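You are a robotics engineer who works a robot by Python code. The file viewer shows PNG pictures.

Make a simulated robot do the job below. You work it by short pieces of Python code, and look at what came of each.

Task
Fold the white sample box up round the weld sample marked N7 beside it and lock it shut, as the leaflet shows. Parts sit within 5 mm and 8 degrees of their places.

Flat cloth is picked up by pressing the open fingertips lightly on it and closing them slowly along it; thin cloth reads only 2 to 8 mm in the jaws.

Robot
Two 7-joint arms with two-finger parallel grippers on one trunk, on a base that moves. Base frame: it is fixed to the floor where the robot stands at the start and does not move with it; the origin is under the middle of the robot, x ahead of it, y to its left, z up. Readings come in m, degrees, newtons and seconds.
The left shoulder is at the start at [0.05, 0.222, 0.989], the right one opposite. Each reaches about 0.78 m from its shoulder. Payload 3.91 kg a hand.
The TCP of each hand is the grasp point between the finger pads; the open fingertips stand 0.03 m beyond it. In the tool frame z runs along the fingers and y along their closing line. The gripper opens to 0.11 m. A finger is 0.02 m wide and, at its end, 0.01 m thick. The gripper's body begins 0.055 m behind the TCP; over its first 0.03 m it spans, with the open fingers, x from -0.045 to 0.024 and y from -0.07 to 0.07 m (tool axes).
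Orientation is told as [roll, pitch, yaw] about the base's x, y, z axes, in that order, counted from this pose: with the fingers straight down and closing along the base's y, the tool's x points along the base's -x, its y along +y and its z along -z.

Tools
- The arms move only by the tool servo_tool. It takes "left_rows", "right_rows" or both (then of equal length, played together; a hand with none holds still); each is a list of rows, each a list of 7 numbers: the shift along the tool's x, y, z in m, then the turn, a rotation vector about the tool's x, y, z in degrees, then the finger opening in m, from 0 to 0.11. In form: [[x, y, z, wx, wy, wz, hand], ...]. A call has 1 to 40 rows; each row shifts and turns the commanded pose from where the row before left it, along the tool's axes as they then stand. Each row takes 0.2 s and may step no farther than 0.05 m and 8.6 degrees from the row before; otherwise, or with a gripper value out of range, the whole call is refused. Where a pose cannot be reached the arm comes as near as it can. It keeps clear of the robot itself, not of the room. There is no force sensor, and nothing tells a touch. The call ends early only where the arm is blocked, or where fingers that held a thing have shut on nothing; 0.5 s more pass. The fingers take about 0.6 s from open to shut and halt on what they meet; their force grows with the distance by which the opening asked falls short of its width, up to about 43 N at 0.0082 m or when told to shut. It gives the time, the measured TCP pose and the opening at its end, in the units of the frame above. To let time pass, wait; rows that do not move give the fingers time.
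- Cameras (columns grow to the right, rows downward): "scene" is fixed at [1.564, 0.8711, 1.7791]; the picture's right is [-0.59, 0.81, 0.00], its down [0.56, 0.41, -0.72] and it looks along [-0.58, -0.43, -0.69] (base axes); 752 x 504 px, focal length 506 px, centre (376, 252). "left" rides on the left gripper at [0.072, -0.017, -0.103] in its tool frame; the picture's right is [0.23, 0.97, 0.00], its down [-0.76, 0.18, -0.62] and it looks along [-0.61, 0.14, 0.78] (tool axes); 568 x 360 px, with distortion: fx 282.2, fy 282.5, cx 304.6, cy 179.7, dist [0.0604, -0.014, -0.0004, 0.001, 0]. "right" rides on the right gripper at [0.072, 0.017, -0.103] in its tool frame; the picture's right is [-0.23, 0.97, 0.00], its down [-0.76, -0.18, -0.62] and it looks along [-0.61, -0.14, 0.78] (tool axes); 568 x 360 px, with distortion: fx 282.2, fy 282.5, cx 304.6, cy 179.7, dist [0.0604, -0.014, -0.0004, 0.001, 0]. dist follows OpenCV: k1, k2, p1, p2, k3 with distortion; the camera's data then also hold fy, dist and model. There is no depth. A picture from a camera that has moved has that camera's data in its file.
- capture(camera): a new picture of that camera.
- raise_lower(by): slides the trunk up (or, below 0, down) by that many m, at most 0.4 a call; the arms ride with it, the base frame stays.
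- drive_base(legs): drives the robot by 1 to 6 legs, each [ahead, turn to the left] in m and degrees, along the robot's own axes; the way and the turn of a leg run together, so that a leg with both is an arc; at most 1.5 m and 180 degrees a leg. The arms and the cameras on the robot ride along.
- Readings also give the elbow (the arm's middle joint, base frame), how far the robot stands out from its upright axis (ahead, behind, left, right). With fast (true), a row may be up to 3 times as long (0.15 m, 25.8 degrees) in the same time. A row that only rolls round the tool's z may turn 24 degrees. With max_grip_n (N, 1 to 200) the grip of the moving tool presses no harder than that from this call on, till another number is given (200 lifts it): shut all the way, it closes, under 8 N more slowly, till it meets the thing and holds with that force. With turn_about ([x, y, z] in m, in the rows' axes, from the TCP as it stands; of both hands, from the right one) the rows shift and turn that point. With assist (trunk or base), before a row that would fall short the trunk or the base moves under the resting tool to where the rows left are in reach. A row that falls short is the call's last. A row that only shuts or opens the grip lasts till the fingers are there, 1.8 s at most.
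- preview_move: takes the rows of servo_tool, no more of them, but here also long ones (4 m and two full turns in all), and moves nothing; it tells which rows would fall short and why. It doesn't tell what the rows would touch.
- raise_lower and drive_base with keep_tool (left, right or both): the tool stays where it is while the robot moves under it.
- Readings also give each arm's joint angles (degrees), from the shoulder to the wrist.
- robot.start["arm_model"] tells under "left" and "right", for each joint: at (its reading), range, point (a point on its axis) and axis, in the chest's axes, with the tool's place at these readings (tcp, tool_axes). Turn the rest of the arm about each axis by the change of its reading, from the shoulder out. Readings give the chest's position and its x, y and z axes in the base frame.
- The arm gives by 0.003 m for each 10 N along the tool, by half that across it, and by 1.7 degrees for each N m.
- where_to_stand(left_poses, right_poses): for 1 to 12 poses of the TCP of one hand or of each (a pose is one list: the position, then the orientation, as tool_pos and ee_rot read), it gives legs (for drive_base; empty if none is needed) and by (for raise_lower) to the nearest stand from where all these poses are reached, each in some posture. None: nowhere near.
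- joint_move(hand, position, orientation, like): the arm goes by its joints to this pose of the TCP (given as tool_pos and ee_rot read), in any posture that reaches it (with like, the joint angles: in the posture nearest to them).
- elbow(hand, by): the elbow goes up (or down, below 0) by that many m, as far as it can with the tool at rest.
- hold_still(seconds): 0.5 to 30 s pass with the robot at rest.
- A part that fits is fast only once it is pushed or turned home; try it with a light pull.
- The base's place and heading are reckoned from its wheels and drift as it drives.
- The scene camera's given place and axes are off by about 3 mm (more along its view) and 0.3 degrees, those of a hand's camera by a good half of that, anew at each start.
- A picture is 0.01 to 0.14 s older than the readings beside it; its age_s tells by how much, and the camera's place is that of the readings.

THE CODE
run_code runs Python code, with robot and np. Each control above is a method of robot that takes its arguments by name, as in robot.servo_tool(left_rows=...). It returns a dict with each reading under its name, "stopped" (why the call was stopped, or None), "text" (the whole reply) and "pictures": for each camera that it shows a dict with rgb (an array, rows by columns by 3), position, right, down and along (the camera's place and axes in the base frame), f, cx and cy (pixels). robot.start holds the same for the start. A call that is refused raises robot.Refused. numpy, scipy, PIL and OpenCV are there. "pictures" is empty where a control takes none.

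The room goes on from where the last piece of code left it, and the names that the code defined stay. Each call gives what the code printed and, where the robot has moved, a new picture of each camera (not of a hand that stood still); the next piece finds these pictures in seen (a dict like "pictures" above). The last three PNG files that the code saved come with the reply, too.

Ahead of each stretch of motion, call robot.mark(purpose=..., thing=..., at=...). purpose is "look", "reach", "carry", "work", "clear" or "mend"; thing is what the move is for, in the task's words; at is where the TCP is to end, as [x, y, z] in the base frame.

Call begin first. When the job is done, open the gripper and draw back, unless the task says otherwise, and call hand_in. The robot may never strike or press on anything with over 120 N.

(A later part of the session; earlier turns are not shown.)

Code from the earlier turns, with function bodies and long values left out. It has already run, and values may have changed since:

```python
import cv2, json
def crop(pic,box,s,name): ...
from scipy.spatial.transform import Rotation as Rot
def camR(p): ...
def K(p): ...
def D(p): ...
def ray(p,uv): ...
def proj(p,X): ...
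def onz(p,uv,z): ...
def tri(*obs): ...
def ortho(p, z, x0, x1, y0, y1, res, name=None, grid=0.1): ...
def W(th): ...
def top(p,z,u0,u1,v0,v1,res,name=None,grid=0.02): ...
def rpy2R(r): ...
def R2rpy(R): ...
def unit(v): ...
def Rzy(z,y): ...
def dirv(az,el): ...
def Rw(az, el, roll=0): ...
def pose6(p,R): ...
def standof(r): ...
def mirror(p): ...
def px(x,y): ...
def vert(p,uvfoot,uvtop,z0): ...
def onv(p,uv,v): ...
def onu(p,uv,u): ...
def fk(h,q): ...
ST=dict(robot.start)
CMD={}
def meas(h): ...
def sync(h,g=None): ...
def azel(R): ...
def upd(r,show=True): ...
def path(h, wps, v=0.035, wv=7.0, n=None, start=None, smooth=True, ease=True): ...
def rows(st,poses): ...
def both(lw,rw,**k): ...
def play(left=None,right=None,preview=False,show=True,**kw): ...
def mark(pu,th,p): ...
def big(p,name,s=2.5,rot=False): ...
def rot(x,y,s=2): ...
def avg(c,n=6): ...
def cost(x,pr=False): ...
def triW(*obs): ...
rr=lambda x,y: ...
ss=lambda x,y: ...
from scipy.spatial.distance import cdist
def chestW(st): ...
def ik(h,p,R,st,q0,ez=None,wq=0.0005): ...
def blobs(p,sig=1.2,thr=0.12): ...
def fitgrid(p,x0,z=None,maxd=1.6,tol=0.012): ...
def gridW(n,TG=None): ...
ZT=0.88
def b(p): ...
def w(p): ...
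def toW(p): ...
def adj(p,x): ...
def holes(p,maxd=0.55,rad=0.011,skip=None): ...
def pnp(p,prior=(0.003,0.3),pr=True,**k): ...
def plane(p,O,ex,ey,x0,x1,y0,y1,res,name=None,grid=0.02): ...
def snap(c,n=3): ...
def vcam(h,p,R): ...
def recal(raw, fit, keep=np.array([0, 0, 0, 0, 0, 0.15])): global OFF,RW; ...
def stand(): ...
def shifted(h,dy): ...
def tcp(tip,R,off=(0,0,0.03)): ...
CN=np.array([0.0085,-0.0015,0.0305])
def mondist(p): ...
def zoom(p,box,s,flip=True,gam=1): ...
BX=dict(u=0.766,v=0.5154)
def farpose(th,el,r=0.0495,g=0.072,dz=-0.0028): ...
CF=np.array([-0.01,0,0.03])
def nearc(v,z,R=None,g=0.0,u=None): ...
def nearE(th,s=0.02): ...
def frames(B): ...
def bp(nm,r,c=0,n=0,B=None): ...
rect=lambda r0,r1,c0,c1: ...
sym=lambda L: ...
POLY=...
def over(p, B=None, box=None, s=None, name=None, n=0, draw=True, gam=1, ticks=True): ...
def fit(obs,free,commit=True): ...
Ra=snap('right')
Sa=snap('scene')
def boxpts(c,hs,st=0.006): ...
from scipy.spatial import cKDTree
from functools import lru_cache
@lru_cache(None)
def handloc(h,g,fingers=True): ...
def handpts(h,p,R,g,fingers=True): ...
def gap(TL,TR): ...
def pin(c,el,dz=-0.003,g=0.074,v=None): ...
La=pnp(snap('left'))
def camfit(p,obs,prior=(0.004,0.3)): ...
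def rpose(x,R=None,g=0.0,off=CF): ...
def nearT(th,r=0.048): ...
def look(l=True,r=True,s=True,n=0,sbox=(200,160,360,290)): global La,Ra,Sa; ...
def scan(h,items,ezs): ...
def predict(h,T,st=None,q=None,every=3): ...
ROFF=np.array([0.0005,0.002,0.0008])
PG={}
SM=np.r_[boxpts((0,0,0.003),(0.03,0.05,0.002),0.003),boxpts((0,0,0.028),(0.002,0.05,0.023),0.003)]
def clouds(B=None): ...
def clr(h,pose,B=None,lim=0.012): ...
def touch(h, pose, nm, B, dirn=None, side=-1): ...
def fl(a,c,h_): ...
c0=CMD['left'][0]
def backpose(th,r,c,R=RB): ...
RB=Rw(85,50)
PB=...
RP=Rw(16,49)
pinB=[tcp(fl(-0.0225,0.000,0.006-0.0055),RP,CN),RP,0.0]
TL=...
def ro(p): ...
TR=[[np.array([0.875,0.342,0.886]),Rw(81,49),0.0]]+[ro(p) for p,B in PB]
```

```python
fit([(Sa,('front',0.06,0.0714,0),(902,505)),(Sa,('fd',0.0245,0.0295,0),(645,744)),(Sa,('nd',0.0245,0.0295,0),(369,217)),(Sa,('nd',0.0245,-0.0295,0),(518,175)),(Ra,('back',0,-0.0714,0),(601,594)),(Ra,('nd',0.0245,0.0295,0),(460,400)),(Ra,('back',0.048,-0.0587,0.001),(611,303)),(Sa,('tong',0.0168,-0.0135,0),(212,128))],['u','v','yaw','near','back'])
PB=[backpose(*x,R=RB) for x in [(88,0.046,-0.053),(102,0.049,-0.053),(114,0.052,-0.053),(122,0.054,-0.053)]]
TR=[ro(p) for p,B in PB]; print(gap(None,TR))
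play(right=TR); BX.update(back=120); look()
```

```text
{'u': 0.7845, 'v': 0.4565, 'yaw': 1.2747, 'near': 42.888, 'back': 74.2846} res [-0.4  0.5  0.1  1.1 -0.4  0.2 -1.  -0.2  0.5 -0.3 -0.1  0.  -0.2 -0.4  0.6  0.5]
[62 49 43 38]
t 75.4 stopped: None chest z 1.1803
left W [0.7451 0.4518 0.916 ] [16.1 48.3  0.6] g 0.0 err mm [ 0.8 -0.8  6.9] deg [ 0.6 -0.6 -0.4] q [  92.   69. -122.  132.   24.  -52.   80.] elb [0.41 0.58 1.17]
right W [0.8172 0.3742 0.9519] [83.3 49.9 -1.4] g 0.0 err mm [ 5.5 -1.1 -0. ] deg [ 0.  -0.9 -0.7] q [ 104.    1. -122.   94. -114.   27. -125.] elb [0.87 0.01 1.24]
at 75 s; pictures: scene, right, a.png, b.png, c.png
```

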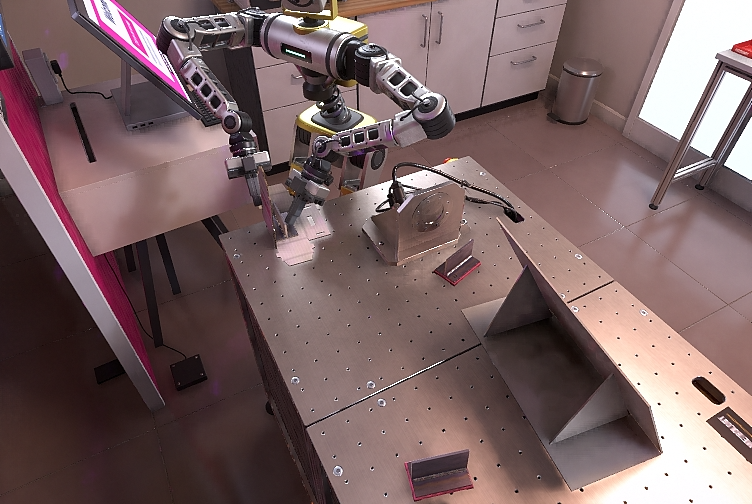

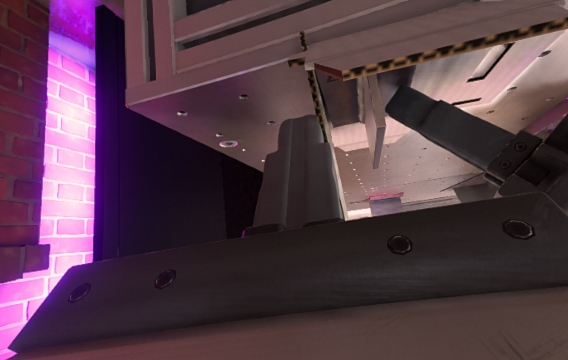

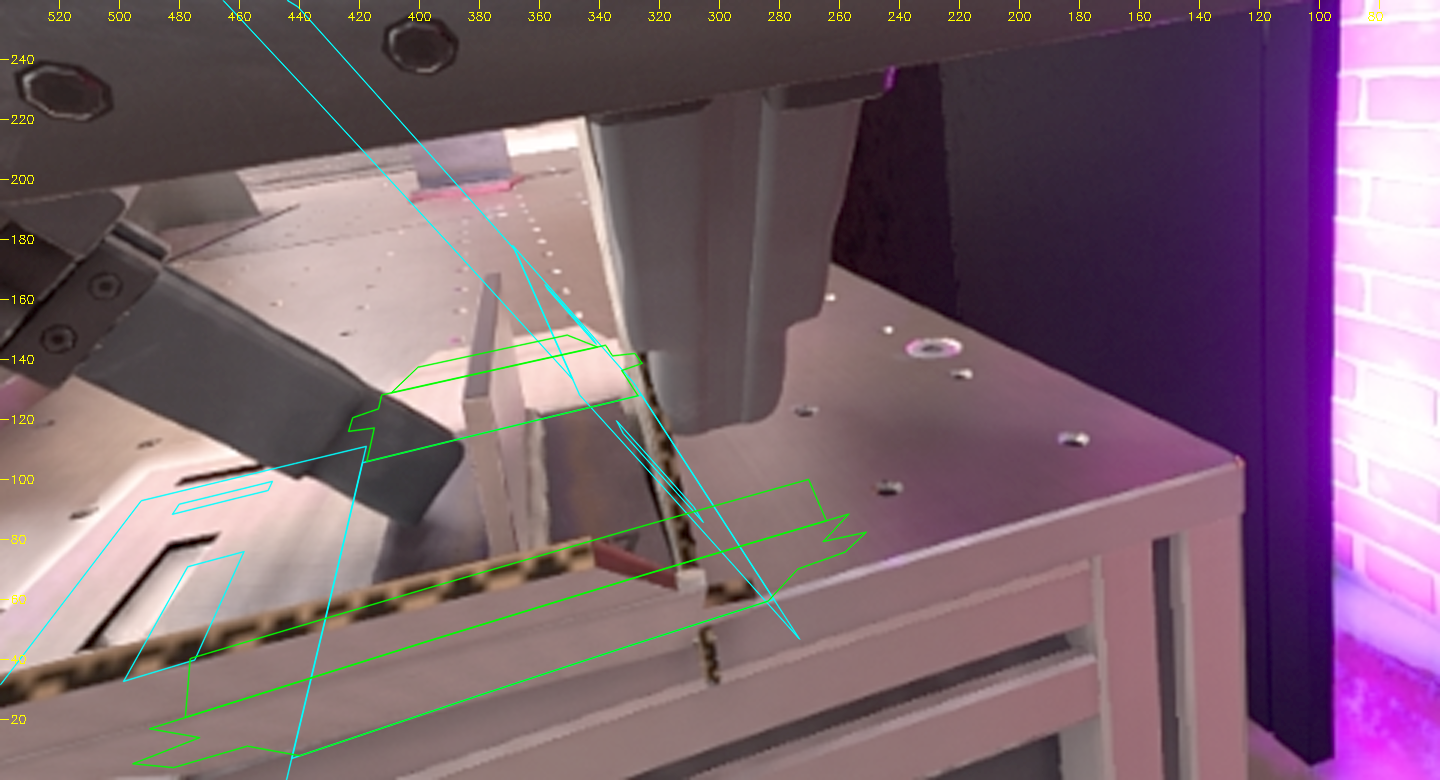

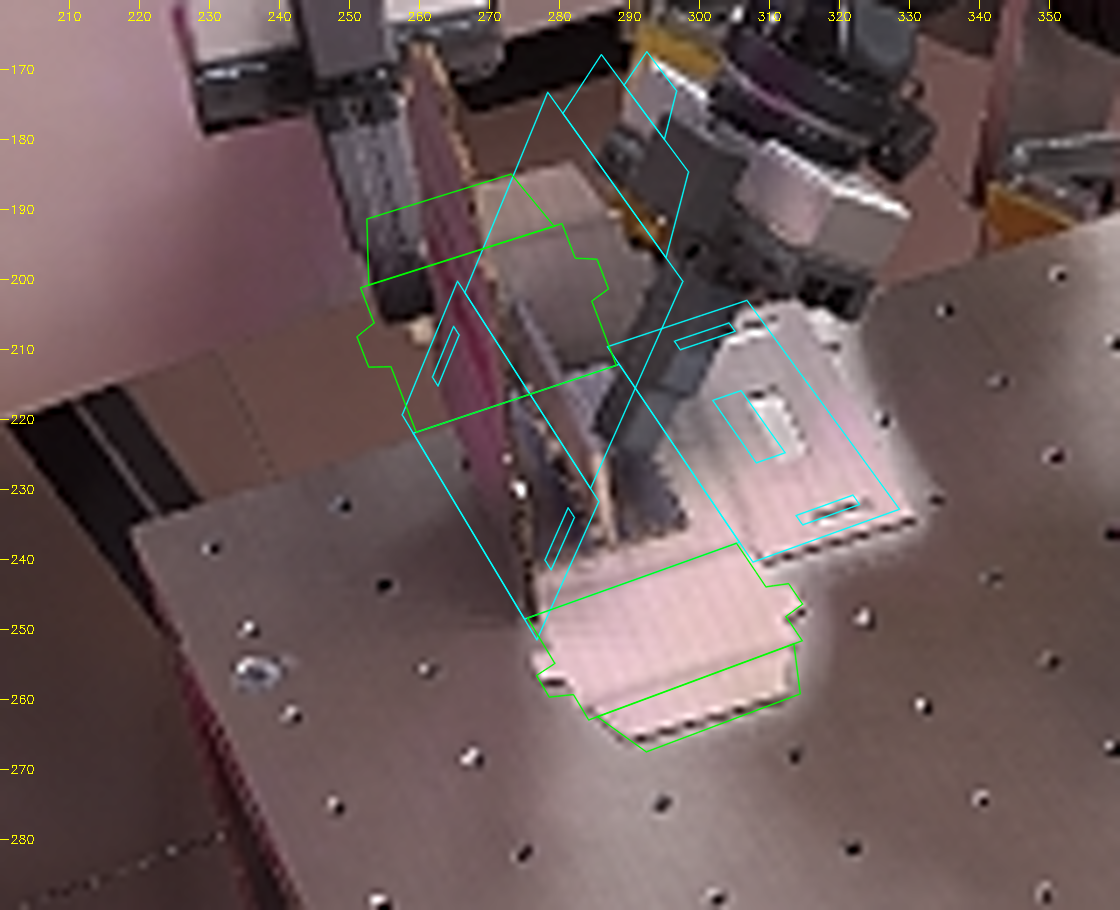

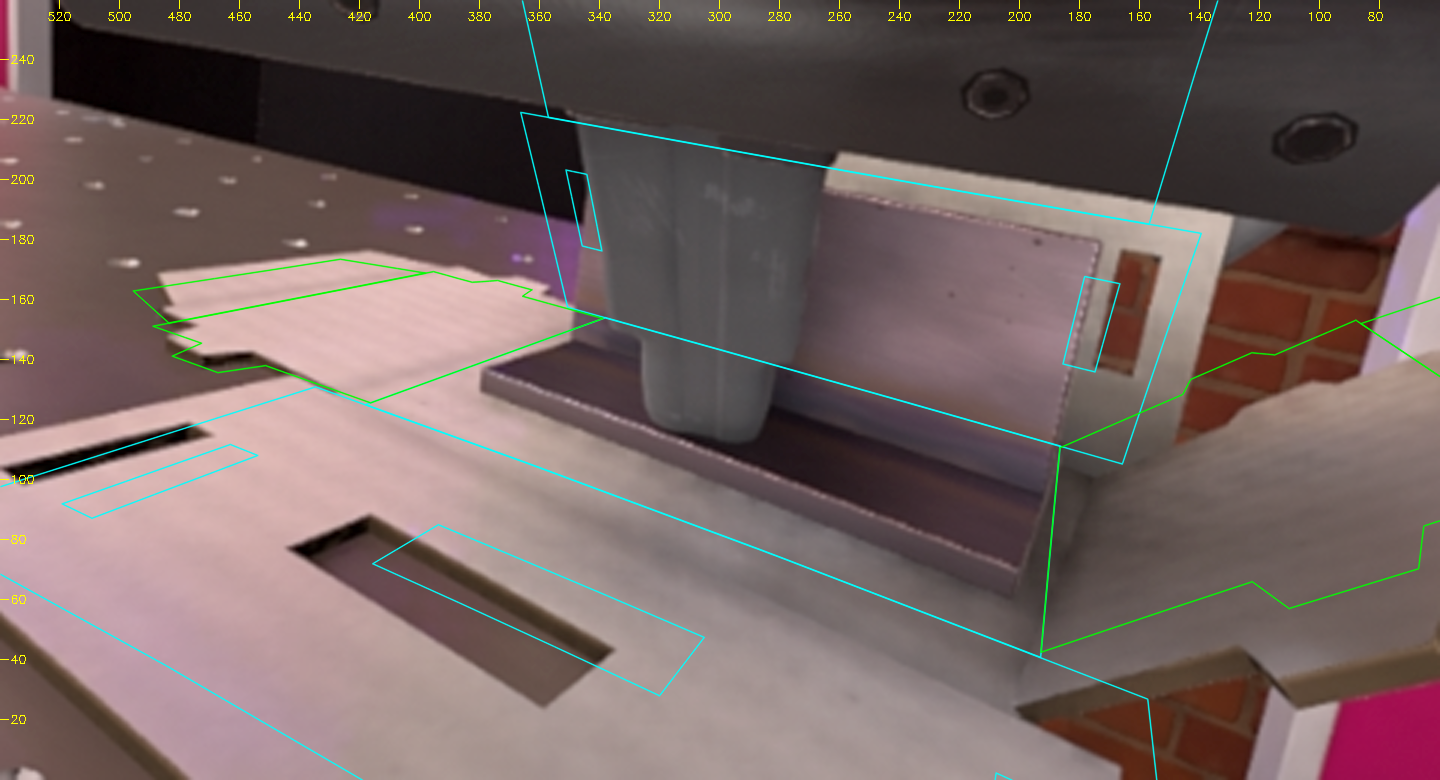

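```python
BX.update(yaw=-6,u=0.775,back=95)
fit([(Sa,('front',0.06,0.0714,0),(917,519)),(Sa,('fd',0.0245,0.0295,0),(632,741)),(Sa,('nd',0.0245,-0.0295,0),(571,163)),(Ra,('back',0,-0.0714,0),(713,682)),(Ra,('nd',0.0245,0.0295,0),(592,547)),(Ra,('back',0.0622,-0.0714,0),(644,354)),(Sa,('tong',0.0168,-0.0135,0),(428,44))],['u','v','yaw','near','back'])
PB=[backpose(*x,R=RB) for x in [(75,0.046,-0.054),(55,0.048,-0.055),(34,0.05,-0.057)]]
TR=[ro(p) for p,B in PB]
for p,B in PB: print(np.round(p[0],4),clr('right',p,B))
mark('clear','sample box, back wall',TR[-1][0])
play(right=TR); BX.update(back=45); look()
```

```text
{'u': 0.7746, 'v': 0.4556, 'yaw': -5.1526, 'near': 43.553, 'back': 92.7891} res [-0.4  0.7 -1.   1.1 -0.2 -0.4  0.9 -2.8 -1.1  0.1  1.7  4.9 -1.   0.1]
[0.8438 0.3681 0.936 ] {'back': 1.0, 'lid': 7.0}
[0.8585 0.3658 0.9218] {'back': 1.0, 'lid': 11.0}
[0.864  0.3633 0.9058] {'back': 2.0}
t 77.1 stopped: None chest z 1.1802
left W [0.7449 0.4518 0.916 ] [16.2 48.1  0.6] g 0.0 err mm [ 0.6 -0.8  6.9] deg [ 0.6 -0.8 -0.3] q [  92.   69. -122.  132.   24.  -52.   81.] elb [0.41 0.58 1.17]
right W [0.8648 0.3603 0.9049] [84.4 49.7 -0.4] g 0.0 err mm [ 1.4 -1.  -0.1] deg [ 0.3 -0.3 -0.3] q [  99.    3. -128.   86. -111.   18. -134.] elb [0.88 0.   1.21]
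at 77 s; pictures: scene, right, a.png, b.png, c.png
```

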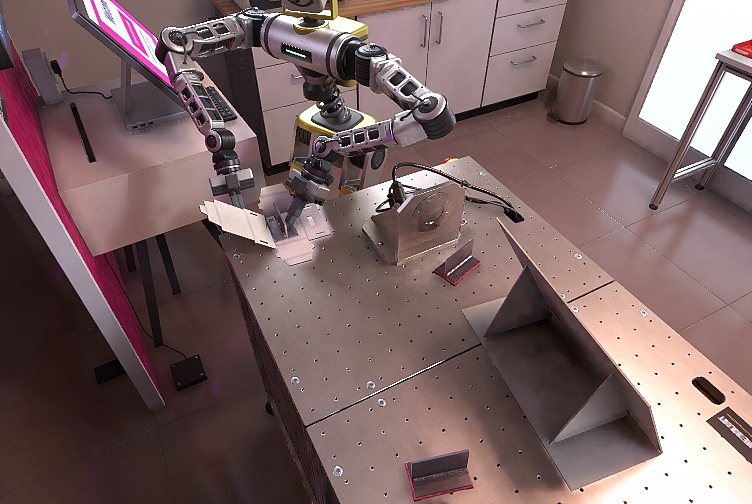

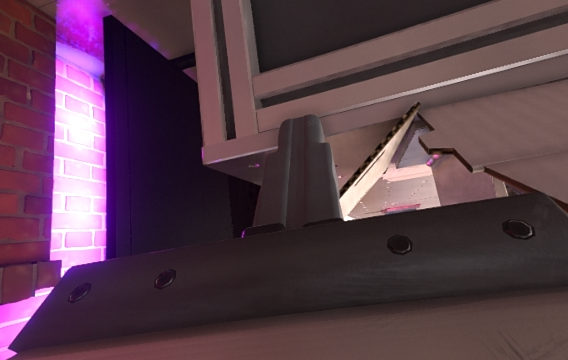

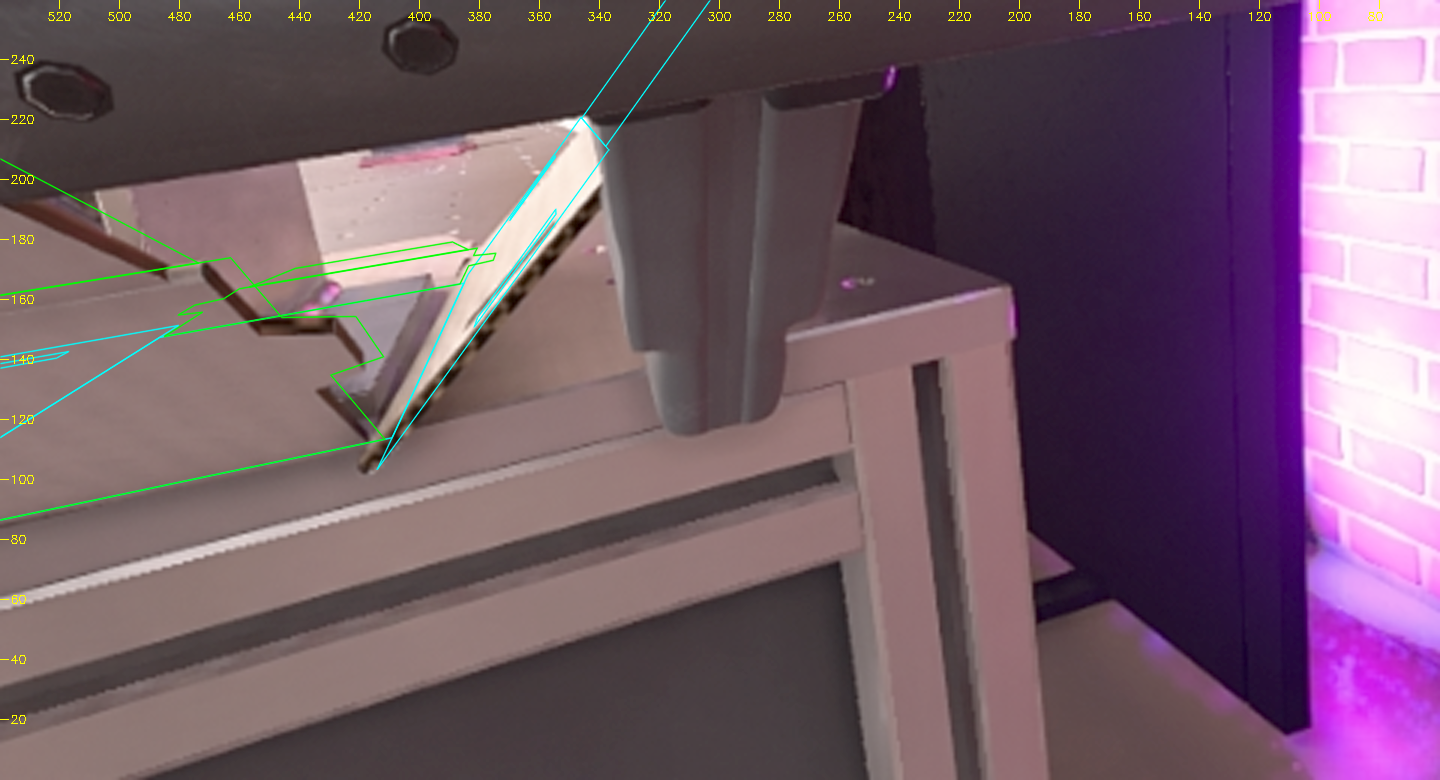

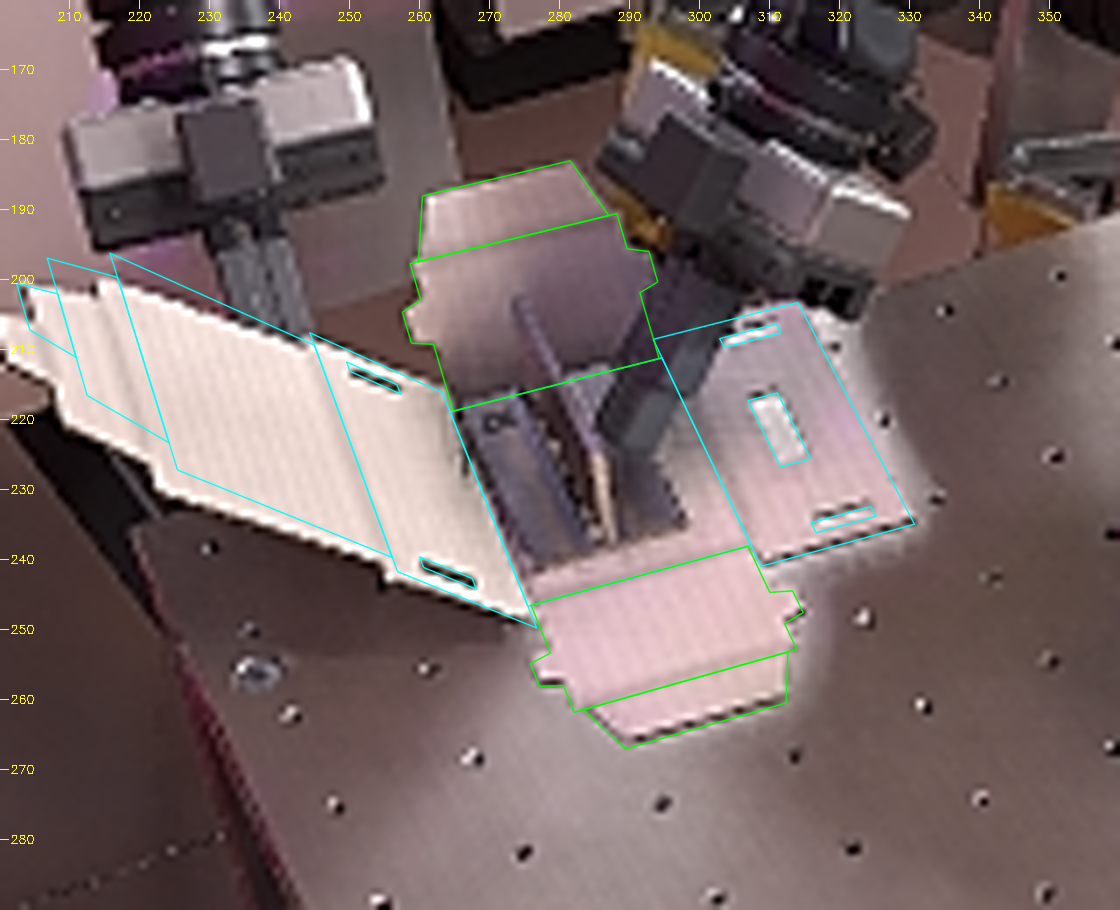

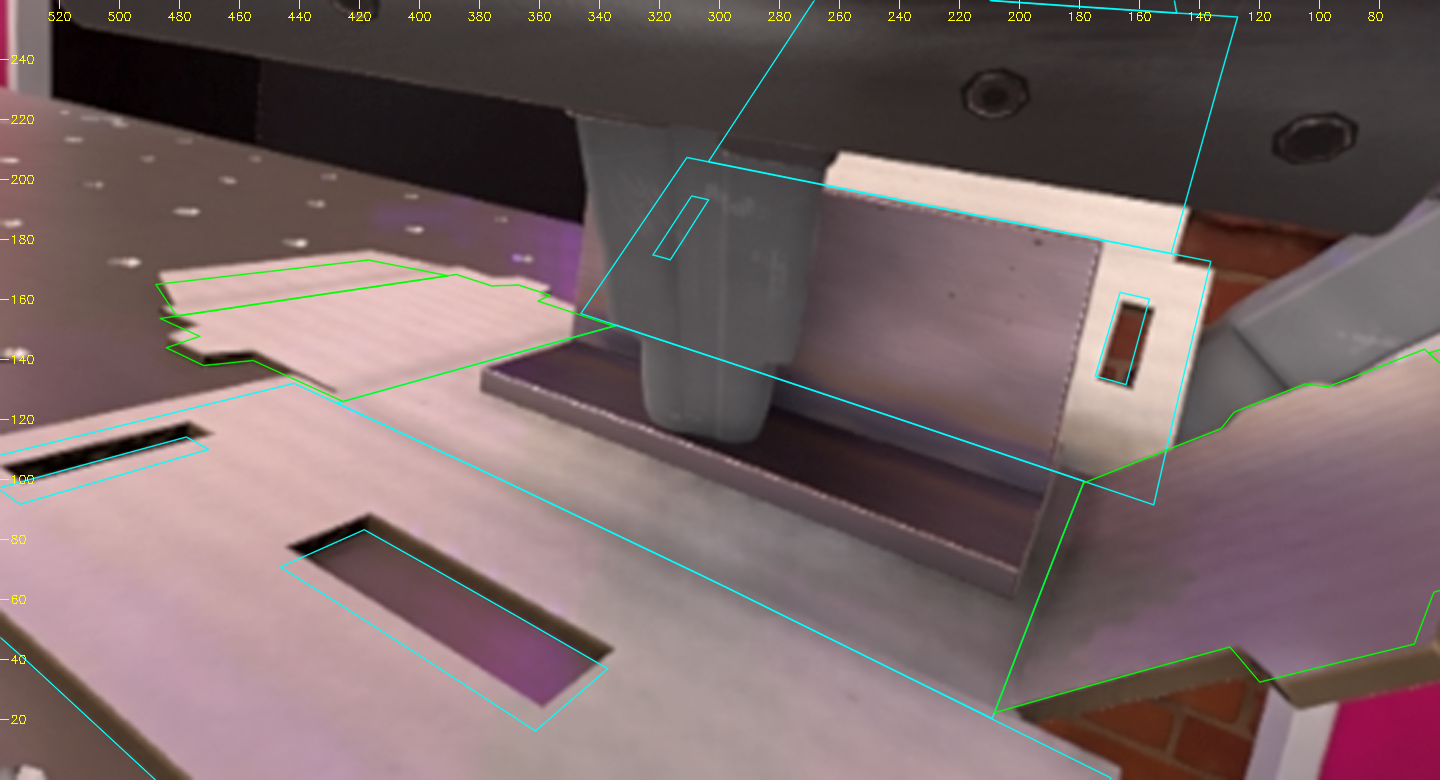

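```python
BX.update(back=42)
fit([(Sa,('front',0.06,0.0714,0),(917,519)),(Sa,('fd',0.0245,0.0295,0),(630,742)),(Sa,('nd',0.0245,-0.0295,0),(571,163)),(Ra,('back',0,-0.0714,0),(364,469)),(Ra,('near',0.0595,0.0413,0),(203,272)),(Sa,('lid',0.0885,-0.0635,0),(98,279)),(Sa,('lid',0.0885,0.0635,0),(162,493))],['u','v','yaw','near','back'])
print('sample',[np.round(W(BX['yaw']).T@(onz(Sa,Sa['inv'](*xy),z)-[BX['u'],BX['v'],0]),4) for xy,z in [((689,522),0.884),((541,575),0.884),((600,450),0.932),((517,296),0.932)]])
def aboutv(R,ang,yaw=0): return W(yaw)@Rot.from_euler('y',ang,degrees=True).as_matrix()@R
st=stand(); it=[]
for yaw in (-5,):
  for phi in (45,55,65):
    R=aboutv(Rw(90,phi),21,yaw); print(azel(R)); it+=[(f'pinch {yaw} {phi}',tcp(bp('back',0.028,-0.04,0,dict(BX,back=69)),R),R)]
scan('right',it,(1.17,1.21,1.25))
it=[]
for u in (0.78,0.81):
  for az in (55,65):
    R=Rw(az,50); it+=[(f'corner {u} {az}',tcp((u-0.019,0.455-0.043,0.925),R,CF),R)]
  R=Rw(60,50); it+=[(f'start {u}',tcp((u-0.095,0.394,0.865),R,(-0.01,0.05,0.03)),R)]
scan('right',it,(1.17,1.21,1.25))
```

```text
{'u': 0.7726, 'v': 0.4561, 'yaw': -5.4171, 'near': 42.114, 'back': 40.1703} res [ 0.3  0.7 -0.2  0.8  0.7 -0.3  0.9 -0.9 -0.8 -0.1 -0.1 -0.3  0.   0.3]
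sample [array([-0.0225,  0.0409,  0.884 ]), array([0.036, 0.048, 0.884]), array([0.0065, 0.0441, 0.932 ]), array([ 0.0122, -0.0539,  0.932 ])]
[104.7  41.3  28.5]
[112.1  49.9  33.8]
[122.5  57.8  42.2]
pinch -5 45 [  90    6 -115   81  -72   18 -169] e0.00 z1.17 c0.08 | [  92    6 -117   81  -67   16 -172] e0.00 z1.18 c0.09 | [  92    5 -117   81  -66   16 -172] e0.00 z1.18 c0.09
pinch -5 55 [  78    5  -94   73  -84   45 -172] e0.00 z1.12 c0.07 | [  79    5  -95   73  -83   44 -172] e0.00 z1.12 c0.07 | [  79    5  -95   73  -82   43 -172] e0.00 z1.12 c0.07
pinch -5 65 [  75   -1  -84   64  -90   61 -172] e0.05 z1.11 c0.09 | [  75   -1  -84   64  -90   61 -172] e0.05 z1.11 c0.09 | [  75   -1  -85   64  -89   61 -172] e0.05 z1.11 c0.09
corner 0.78 55 [  89  -11 -107   94 -134   68  -90] e0.00 z1.17 c0.16 | [  98  -14 -114   94 -129   61  -84] e0.00 z1.21 c0.19 | [ 107  -18 -121   94 -123   53  -77] e0.00 z1.25 c0.23
corner 0.78 65 [  89   -6 -107   96 -134   60 -100] e0.00 z1.17 c0.14 | [  97   -9 -114   96 -130   53  -93] e0.00 z1.21 c0.17 | [ 106  -14 -121   96 -127   45  -85] e0.00 z1.25 c0.21
start 0.78 [  90  -12 -120  102 -143   63  -76] e0.00 z1.17 c0.16 | [  99  -17 -126  102 -140   56  -67] e0.00 z1.21 c0.21 | [ 107  -23 -132  102 -138   50  -58] e0.00 z1.24 c0.24
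corner 0.81 55 [  89   -8 -107   92 -133   65  -94] e0.00 z1.17 c0.15 | [  98  -11 -114   92 -128   58  -87] e0.00 z1.21 c0.18 | [ 106  -15 -122   92 -123   49  -80] e0.00 z1.25 c0.22
corner 0.81 65 [  89   -3 -107   94 -133   57 -104] e0.00 z1.17 c0.13 | [  97   -6 -115   94 -129   50  -97] e0.00 z1.21 c0.16 | [ 106  -11 -123   94 -125   42  -89] e0.00 z1.25 c0.20
start 0.81 [  90   -7 -120  101 -143   59  -80] e0.00 z1.17 c0.14 | [  98  -13 -127  101 -140   53  -70] e0.00 z1.21 c0.19 | [ 108  -21 -134  101 -139   45  -58] e0.00 z1.25 c0.24
at 77 s; pictures: none, as the robot has not moved
```

```python
sc=[onz(Sa,Sa['inv'](*xy),z) for xy,z in [((689,522),0.8835),((541,575),0.8835),((600,450),0.931),((517,296),0.931)]]; print(np.round(sc,4))
Lc=camfit(La,[(('front',0.0235,0.021,0.001),(370,515)),(('front',0.0235,-0.021,0.001),(614,649)),(('front',0.0355,0.021,0.001),(287,547)),(('front',0.0355,-0.021,0.001),(543,706)),(('back',0.0622,-0.0714,0.001),(1213,268)),(('fd',0.0245,-0.0295,0.001),(161,273))])
sl=[onz(Lc,Lc['inv'](*xy),0.886) for xy in [(482,371),(1018,569)]]; print(np.round(sl,4),tri((Lc,Lc['inv'](1101,241)),(Sa,Sa['inv'](519,297))))
for thh in (45,55):
  for phi,yw in ((45,0),(55,0),(45,12),(55,12),(60,20)):
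    R=aboutv(Rw(90,phi),-(90-thh),BX['yaw']+yw)
    for g in (0.04,):
        B=dict(BX,front=0); p=[tcp(bp('front',0.054,-0.061,-0.013,B),R,(-0.01,g/2,0.03)),R,g]
        q,e,pts=ik('right',p[0],R,st,np.array(ST['right_joint angles']),1.21)
        print(thh,phi,yw,azel(R),clr('right',p,B),np.round(q),round(e,3))
```

```text
[[0.7539 0.4984 0.8835]
 [0.8128 0.5    0.8835]
 [0.7829 0.4982 0.931 ]
 [0.7793 0.4    0.931 ]]
cam mm [-2.5  1.3 -1.4] [-0.03 -0.02 -0.07] [-0.1  0.9 -0.1  0.2 -0.  -0.1  0.1 -0.6  0.1  0.  -0.1 -0.3]
[[0.753  0.5018 0.886 ]
 [0.7493 0.4023 0.886 ]] (array([0.7788, 0.401 , 0.9308]), [array([-0.3,  0.2]), array([0. , 0.1])])
45 45 0 [ 49.3  30.  -54.7] {'front': 5.0, 'near': 6.0, 'table': -23.0} [  76.  -23. -121.   95. -164.   87. -119.] 0.009
45 55 0 [ 39.3  35.4 -60.2] {'front': 5.0, 'near': 7.0, 'table': -21.0} [  66.  -23. -111.   90. -164.   95. -133.] 0.017
45 45 12 [ 61.3  30.  -54.7] {'front': 6.0, 'near': 6.0, 'table': -21.0} [  88.  -23. -128.  100. -164.   73. -112.] 0.002
45 55 12 [ 51.3  35.4 -60.2] {'front': 4.0, 'near': 8.0, 'table': -21.0} [  82.  -23. -120.   96. -156.   81. -125.] 0.0
45 60 20 [ 53.8  37.8 -63.4] {'front': 3.0, 'table': -20.0} [  86.  -23. -120.   96. -152.   76. -129.] 0.0
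55 45 0 [ 54.7  35.4 -44.7] {'front': 1.0, 'near': 2.0, 'table': -22.0} [  85.  -23. -123.   98. -156.   77. -107.] 0.0
55 55 0 [ 45.3  42.1 -50.7] {'front': 3.0, 'near': 3.0, 'table': -20.0} [  78.  -23. -114.   92. -149.   84. -120.] 0.0
55 45 12 [ 66.7  35.4 -44.7] {'front': 1.0, 'near': 1.0, 'table': -20.0} [  96.  -23. -129.  101. -159.   62. -101.] 0.0
55 55 12 [ 57.3  42.1 -50.7] {'front': 1.0, 'near': 3.0, 'table': -20.0} [  92.  -23. -122.   97. -146.   68. -116.] 0.0
55 60 20 [ 59.8  45.2 -54.5] {'front': 2.0, 'near': 7.0, 'table': -19.0} [  95.  -23. -122.   97. -141.   62. -123.] 0.0
at 77 s; pictures: none, as the robot has not moved
```

```python
@lru_cache(None)
def fingloc(s,g): return np.vstack([boxpts((0,s*(g/2+0.005),0.02),(0.0095,0.005,0.01),0.002),boxpts((0,s*(g/2+0.008),-0.0225),(0.01,0.008,0.0325),0.002)])
def touchf(pose,s,nm,B,dirn=None,side=-1,gapm=0.0):
    o,e,l,n=frames(B)[nm]; P_=np.array(POLY[nm][0]); d=n*-side if dirn is None else unit(dirn); p=np.array(pose[0]); cm=0.0413 if nm in('near','far') else P_[:,1].max()
    for it in range(8):
        X=fingloc(s,round(pose[2],4))@pose[1].T+p-o; r_,c_,s_=X@e,X@l,X@n*-side
        m=(r_>=P_[:,0].min())&(r_<=P_[:,0].max())&(np.abs(c_)<=cm)&(np.abs(s_)<0.04)
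        p=p+0.8*d*(-0.001-gapm-s_[m].max())/(d@n*-side)
    i=np.argmax(np.where(m,s_,-1)); touchf.at=np.round([r_[i],c_[i]],3)
    return [p,pose[1],pose[2]]
Ral=aboutv(Rw(90,54),-21,BX['yaw']); print(azel(Ral))
def frontpose(th,r,c,R,g=0.035):
    B=dict(BX,front=th); return touchf([tcp(bp('front',r,c,-0.008,B),R,(-0.01,g/2,0.03)),R,g],1,'front',B),B
PF=[]
for th,r,c,R,g in [(-4,0.056,-0.0655,Rw(64,49,0),0.03),(10,0.056,-0.0655,Rw(64,49,0),0.03),(24,0.056,-0.064,Rw(63,49,-6),0.03),(38,0.056,-0.061,Rw(62,49,-14),0.03),(52,0.055,-0.058,Rw(60,49,-23),0.028),(64,0.054,-0.055,Rw(59,49,-30),0.024),(69,0.05,-0.047,Ral,0.018),(69,0.038,-0.032,Ral,0.014)]:
    p,B=frontpose(th,r,c,R,g); PF.append((p,B)); X=fingloc(-1,g)@R.T+p[0]
    print(th,np.round(p[0],4),touchf.at,clr('right',p,B),'other finger',round(cdist(X,clouds(B)['front']).min()*1e3,1))
predict('right',[p for p,B in PF],every=2);
```

```text
[ 58.3  49.1 -33.1]
-4 [0.6706 0.3691 0.8847] [ 0.06  -0.071] {'front': 2.0, 'table': -17.0} other finger 10.7
10 [0.6697 0.3692 0.9006] [ 0.059 -0.071] {'front': 1.0, 'table': -1.0} other finger 5.3
24 [0.674  0.371  0.9171] [ 0.059 -0.068] {'front': 1.0, 'near': 9.0, 'table': 10.0} other finger 7.8
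38 [0.6821 0.3744 0.9315] [ 0.06  -0.065] {'front': 1.0, 'near': 3.0} other finger 12.5
52 [0.6926 0.3779 0.9431] [ 0.059 -0.062] {'front': 1.0} other finger 17.8
64 [0.7023 0.3812 0.9498] [ 0.059 -0.059] {'front': 1.0} other finger 20.5
69 [0.7065 0.3893 0.9477] [ 0.06  -0.057] {'front': 1.0} other finger 17.0
69 [0.7103 0.404  0.9358] [ 0.041 -0.048] {'front': 1.0} other finger 13.0
r 0 [0.671 0.369 0.885] [  87.  -18. -118.   99. -143.   64.  -79.] 0.0 elb [0.81 0.09 1.16] clear 0.189
r 2 [0.674 0.371 0.917] [  93.  -17. -115.  101. -138.   65.  -85.] 0.0 elb [0.82 0.09 1.18] clear 0.198
r 4 [0.693 0.378 0.943] [ 100.  -18. -114.  100. -131.   63. -101.] 0.0 elb [0.81 0.09 1.22] clear 0.215
r 6 [0.706 0.389 0.948] [ 103.  -19. -115.   97. -128.   60. -111.] 0.0 elb [0.81 0.09 1.23] clear 0.225
r 7 [0.71  0.404 0.936] [ 101.  -21. -117.   92. -128.   58. -113.] 0.0 elb [0.8  0.1  1.22] clear 0.226
at 77 s; pictures: none, as the robot has not moved
```

```python
c0=CMD['left'][0]; Rh=Rw(94,76); ph=tcp((0.782,0.474,0.948),Rh)
TL=path('left',[(c0+[-0.004,0,0.022],None),(c0+[0.002,0.006,0.066],Rw(40,58),0.02),(ph,Rh,0.04)],v=0.03,wv=8.2)
r0=CMD['right']
TR=[r0]*2+[[r0[0]+[0,d,0],r0[1],0.0] for d in (0.008,0.016,0.021)]
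for x in TL: print(clr('left',x),end='')
print(gap(TL,TR)); predict('left',TL,every=6)
mark('mend','sample box',TR[-1][0])
play(left=TL,right=TR); BX.update(yaw=2,v=0.459); look()
```

```text
{'sample': 1.0}{'sample': 1.0}{'sample': 9.0}{}{}{}{}{}{}{}{}{}[80 80 77 70 61 55 54 50 37 35 32 33]
l 0 [0.741 0.453 0.926] [  94.   71. -122.  133.   28.  -52.   78.] 0.0 elb [0.4  0.58 1.18] clear 0.101
l 6 [0.756 0.462 0.976] [ 102.   55. -110.  123.   64.  -82.  107.] 0.0 elb [0.49 0.57 1.21] clear 0.162
l 11 [0.783 0.467 0.977] [  99.   46. -105.  103.   83.  -88.  126.] 0.0 elb [0.53 0.55 1.21] clear 0.164
t 80.1 stopped: None chest z 1.1768
left W [0.7821 0.4649 0.9768] [95.  75.9  1.2] g 0.0391 err mm [-0.4 -1.8 -0.3] deg [ 0.1  0.3 -0.1] q [  99.   45. -105.  104.   83.  -89.  127.] elb [0.53 0.55 1.21]
right W [0.8639 0.38   0.9042] [84.5 49.7 -0.4] g 0.0 err mm [ 0.4 -2.3 -0.8] deg [ 0.3 -0.3 -0.2] q [ 100.   -1. -128.   81. -102.   17. -140.] elb [0.87 0.02 1.21]
at 80 s; pictures: scene, right, left, a.png, b.png, c.png
```

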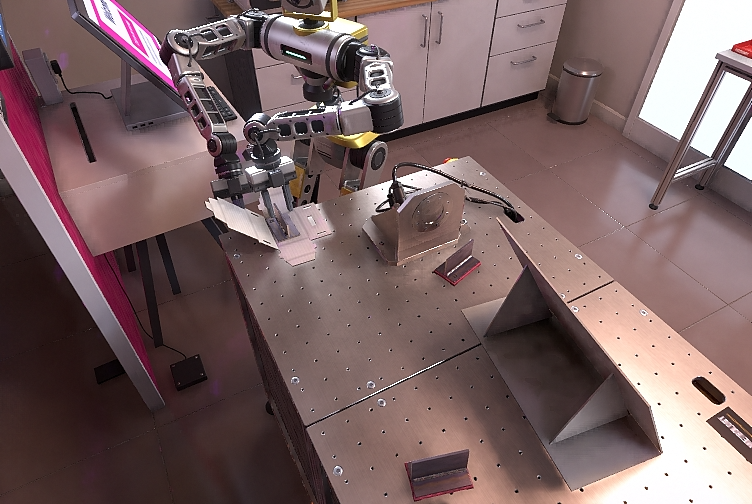

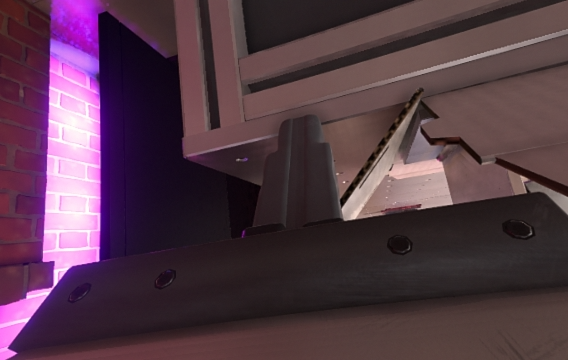

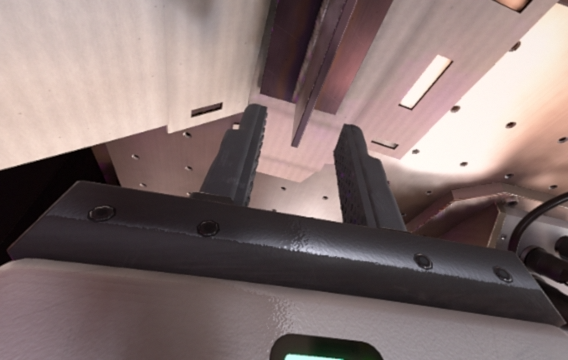

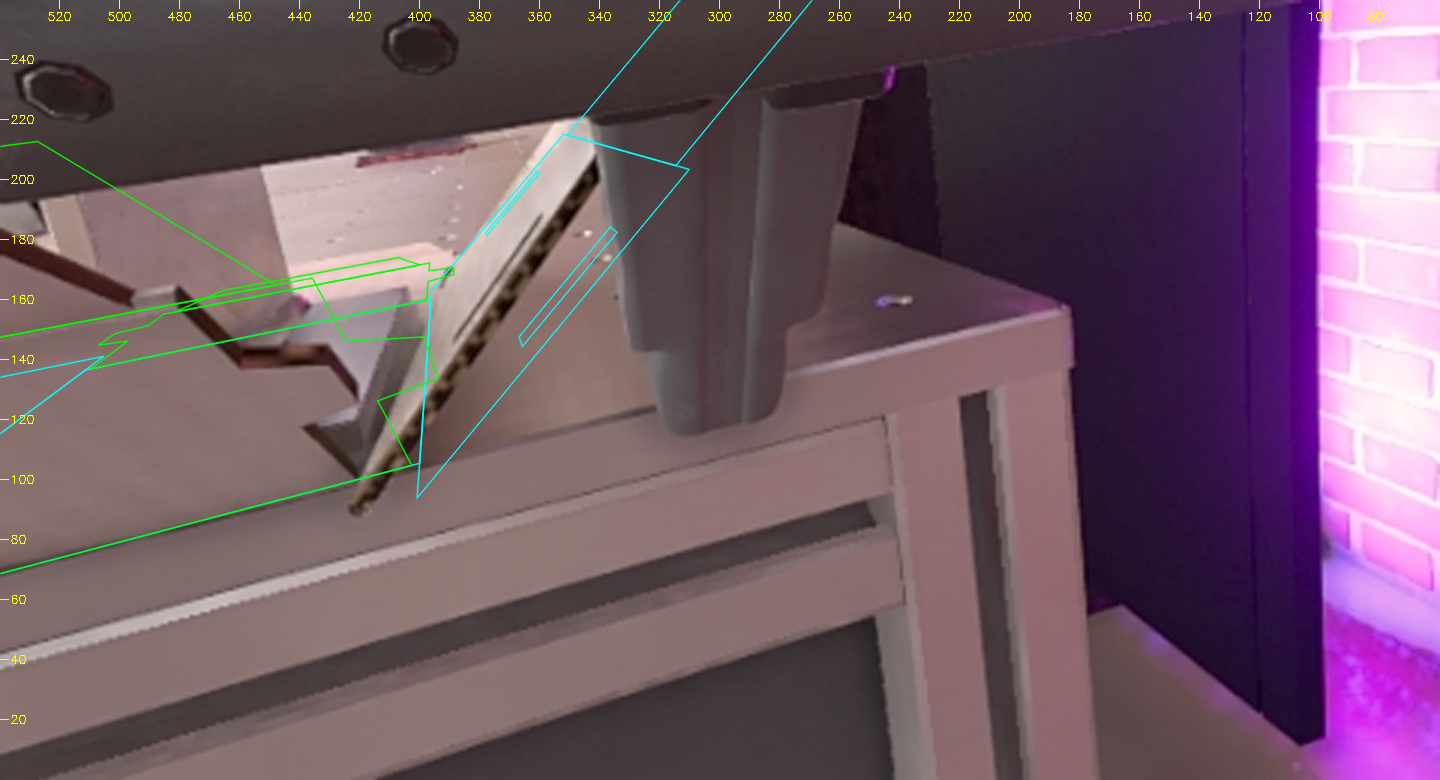

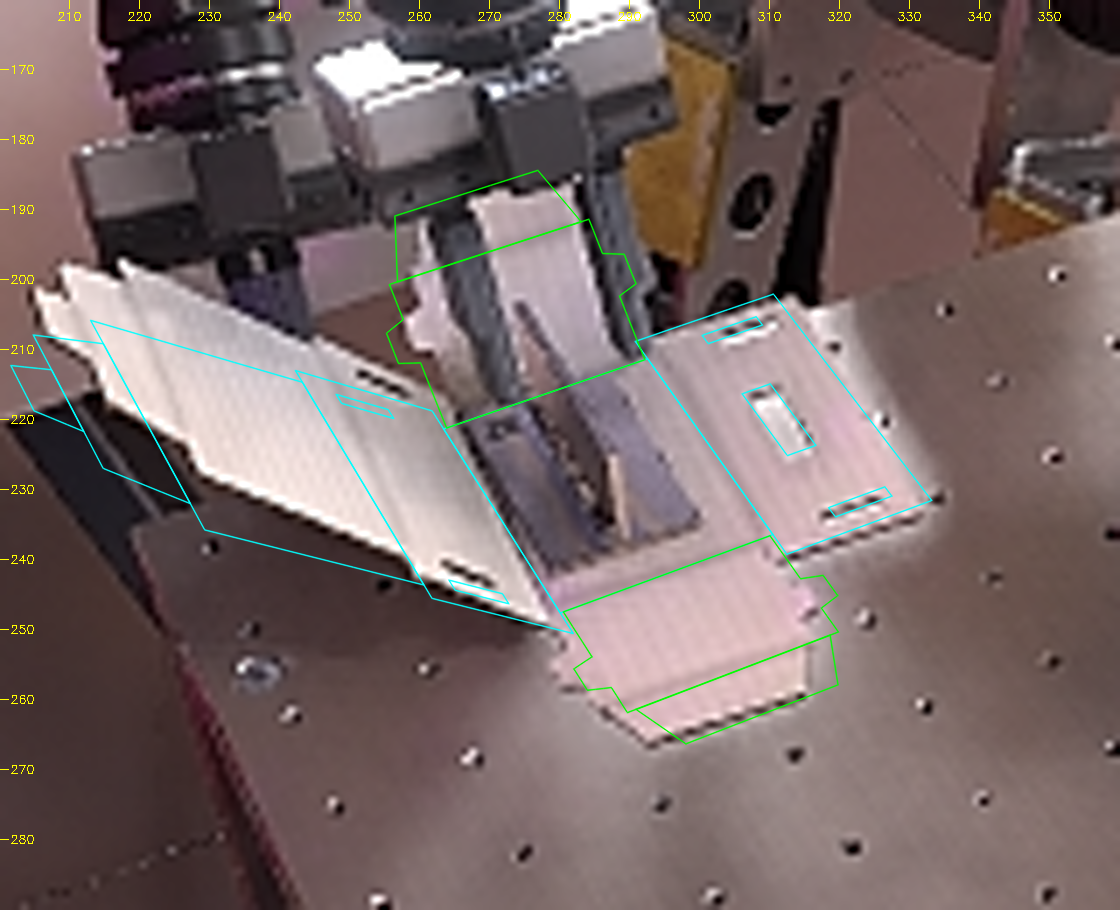

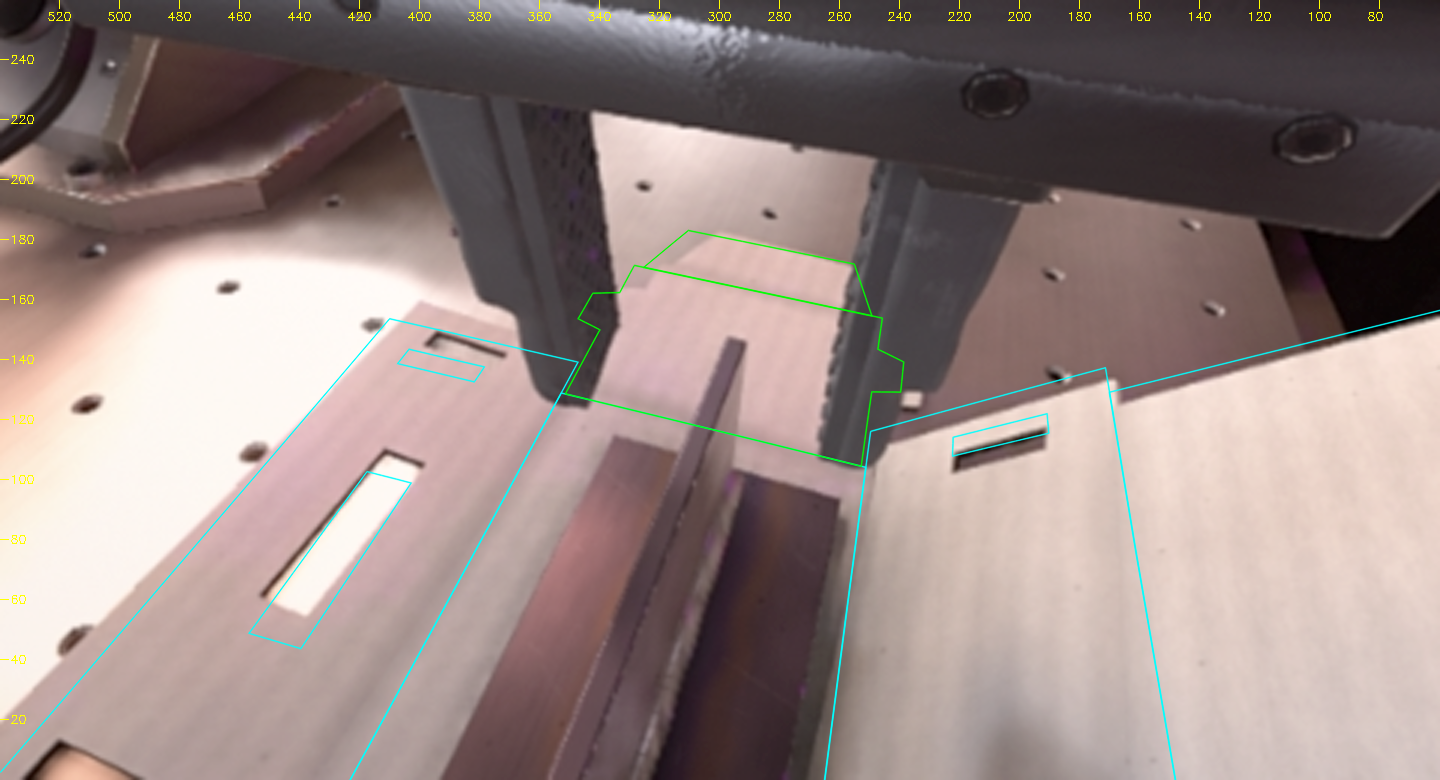

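```python
Lc=pnp(La); BX.update(yaw=-3,back=45)
fit([(Lc,('front',0.06,0.0714,0.001),(418,302)),(Lc,('front',0.0355,0.021,0.001),(385,450)),(Lc,('front',0.048,-0.0557,0.001),(60,740)),(Lc,('back',0.0622,0.0714,0.001),(1115,378)),(Sa,('fd',0.0245,0.0295,0),(652,743)),(Ra,('back',0,-0.0714,0),(356,511)),(Sa,('lid',0.0885,-0.0635,0),(120,260))],['u','v','yaw','back'])
BX['back']=40
Re=Rw(74,49)
def edgepose(d): return [tcp(bp('near',0.030,-0.0493+d),Re,(0,-0.010,0.03)),Re,0.0]
r0=CMD['right']
TR=path('right',[(r0[0]+[0,-0.05,-0.004],None),((0.83,0.298,0.905),Rw(80,49)),((0.74,0.298,0.915),Re),(edgepose(-0.012)[0]+[-0.004,-0.04,0],Re),edgepose(-0.006)],v=0.035)
for x in TR: print(clr('right',x),end='')
TR+=[edgepose(0.004),edgepose(0.0125)]
print(gap(None,TR)); predict('right',TR);
```

```text
pnp n 7 mm [3.2 0.6 0.9] deg [0.05 0.16 0.17] rms 0.23
{'u': 0.7722, 'v': 0.4601, 'yaw': -3.2665, 'back': 45.1301} res [-0.8  0.3  0.7  1.   0.8  1.3  1.5 -0.3 -0.4  1.3 -2.3 -3.  -0.5  0.9]
{'back': 10.0, 'table': 10.0}{}{}{}{}{}{}{}{'near': 11.0}{'near': 6.0}[ 48  68  82  81  83  89  99 102  85  71  66  62]
r 0 [0.863 0.363 0.903] [  99.    3. -128.   86. -109.   18. -136.] 0.0 elb [0.88 0.   1.21] clear 0.117
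r 3 [0.816 0.298 0.907] [  91.   17. -117.  109. -140.   39. -112.] 0.0 elb [ 0.9  -0.06  1.17] clear 0.062
r 6 [0.716 0.303 0.919] [  87.    5. -111.  118. -147.   62.  -96.] 0.0 elb [ 0.88 -0.    1.15] clear 0.081
r 9 [0.697 0.366 0.924] [  86.   -6. -108.  105. -141.   61.  -99.] 0.0 elb [0.85 0.05 1.15] clear 0.13
r 11 [0.716 0.365 0.924] [  86.   -3. -108.  104. -140.   59. -101.] 0.0 elb [0.86 0.04 1.15] clear 0.12
at 80 s; pictures: none, as the robot has not moved
```

```python
TR=path('right',[(r0[0]+[0.002,-0.045,-0.004],Rw(82,50)),((0.825,0.311,0.905),Rw(73,50)),((0.745,0.313,0.910),Rw(70,50)),(edgepose(-0.012)[0]+[-0.004,-0.035,-0.004],Re),edgepose(-0.006)],v=0.035)
for x in TR: print(clr('right',x),end='')
TR+=[edgepose(0.004),edgepose(0.014)]
mark('mend','sample box',TR[-1][0])
upd(robot.elbow(hand='right',by=0.04),False)
predict('right',TR)
play(right=TR); BX.update(yaw=4,u=0.774); look()
```

```text
{}{}{}{}{}{}{}{'near': 11.0}{'near': 6.0}r 0 [0.865 0.361 0.902] [ 104.   -2. -136.   86. -115.   12. -121.] 0.0 elb [0.86 0.02 1.24] clear 0.15
r 3 [0.799 0.311 0.907] [  96.    8. -121.  108. -142.   44.  -95.] 0.0 elb [ 0.89 -0.02  1.2 ] clear 0.095
r 6 [0.692 0.325 0.918] [  93.   -5. -116.  114. -144.   60.  -86.] 0.0 elb [0.86 0.04 1.19] clear 0.141
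r 9 [0.707 0.365 0.924] [  94.   -8. -115.  104. -139.   53.  -92.] 0.0 elb [0.85 0.05 1.19] clear 0.155
r 10 [0.717 0.365 0.924] [  94.   -7. -115.  104. -139.   52.  -93.] 0.0 elb [0.85 0.05 1.19] clear 0.15
t 84.4 stopped: None chest z 1.1771
left W [0.7819 0.465  0.9768] [94.6 75.8  0.8] g 0.0391 err mm [-0.6 -1.7 -0.3] deg [ 0.2  0.2 -0.1] q [  99.   45. -105.  104.   83.  -89.  127.] elb [0.53 0.55 1.21]
right W [0.7178 0.366  0.9238] [73.8 48.9  0.2] g 0.0 err mm [0.5 1.2 0. ] deg [ 0.1  0.1 -0.4] q [  93.   -6. -113.  104. -139.   54.  -95.] elb [0.85 0.05 1.18]
at 84 s; pictures: scene, right, a.png, b.png, c.png
```

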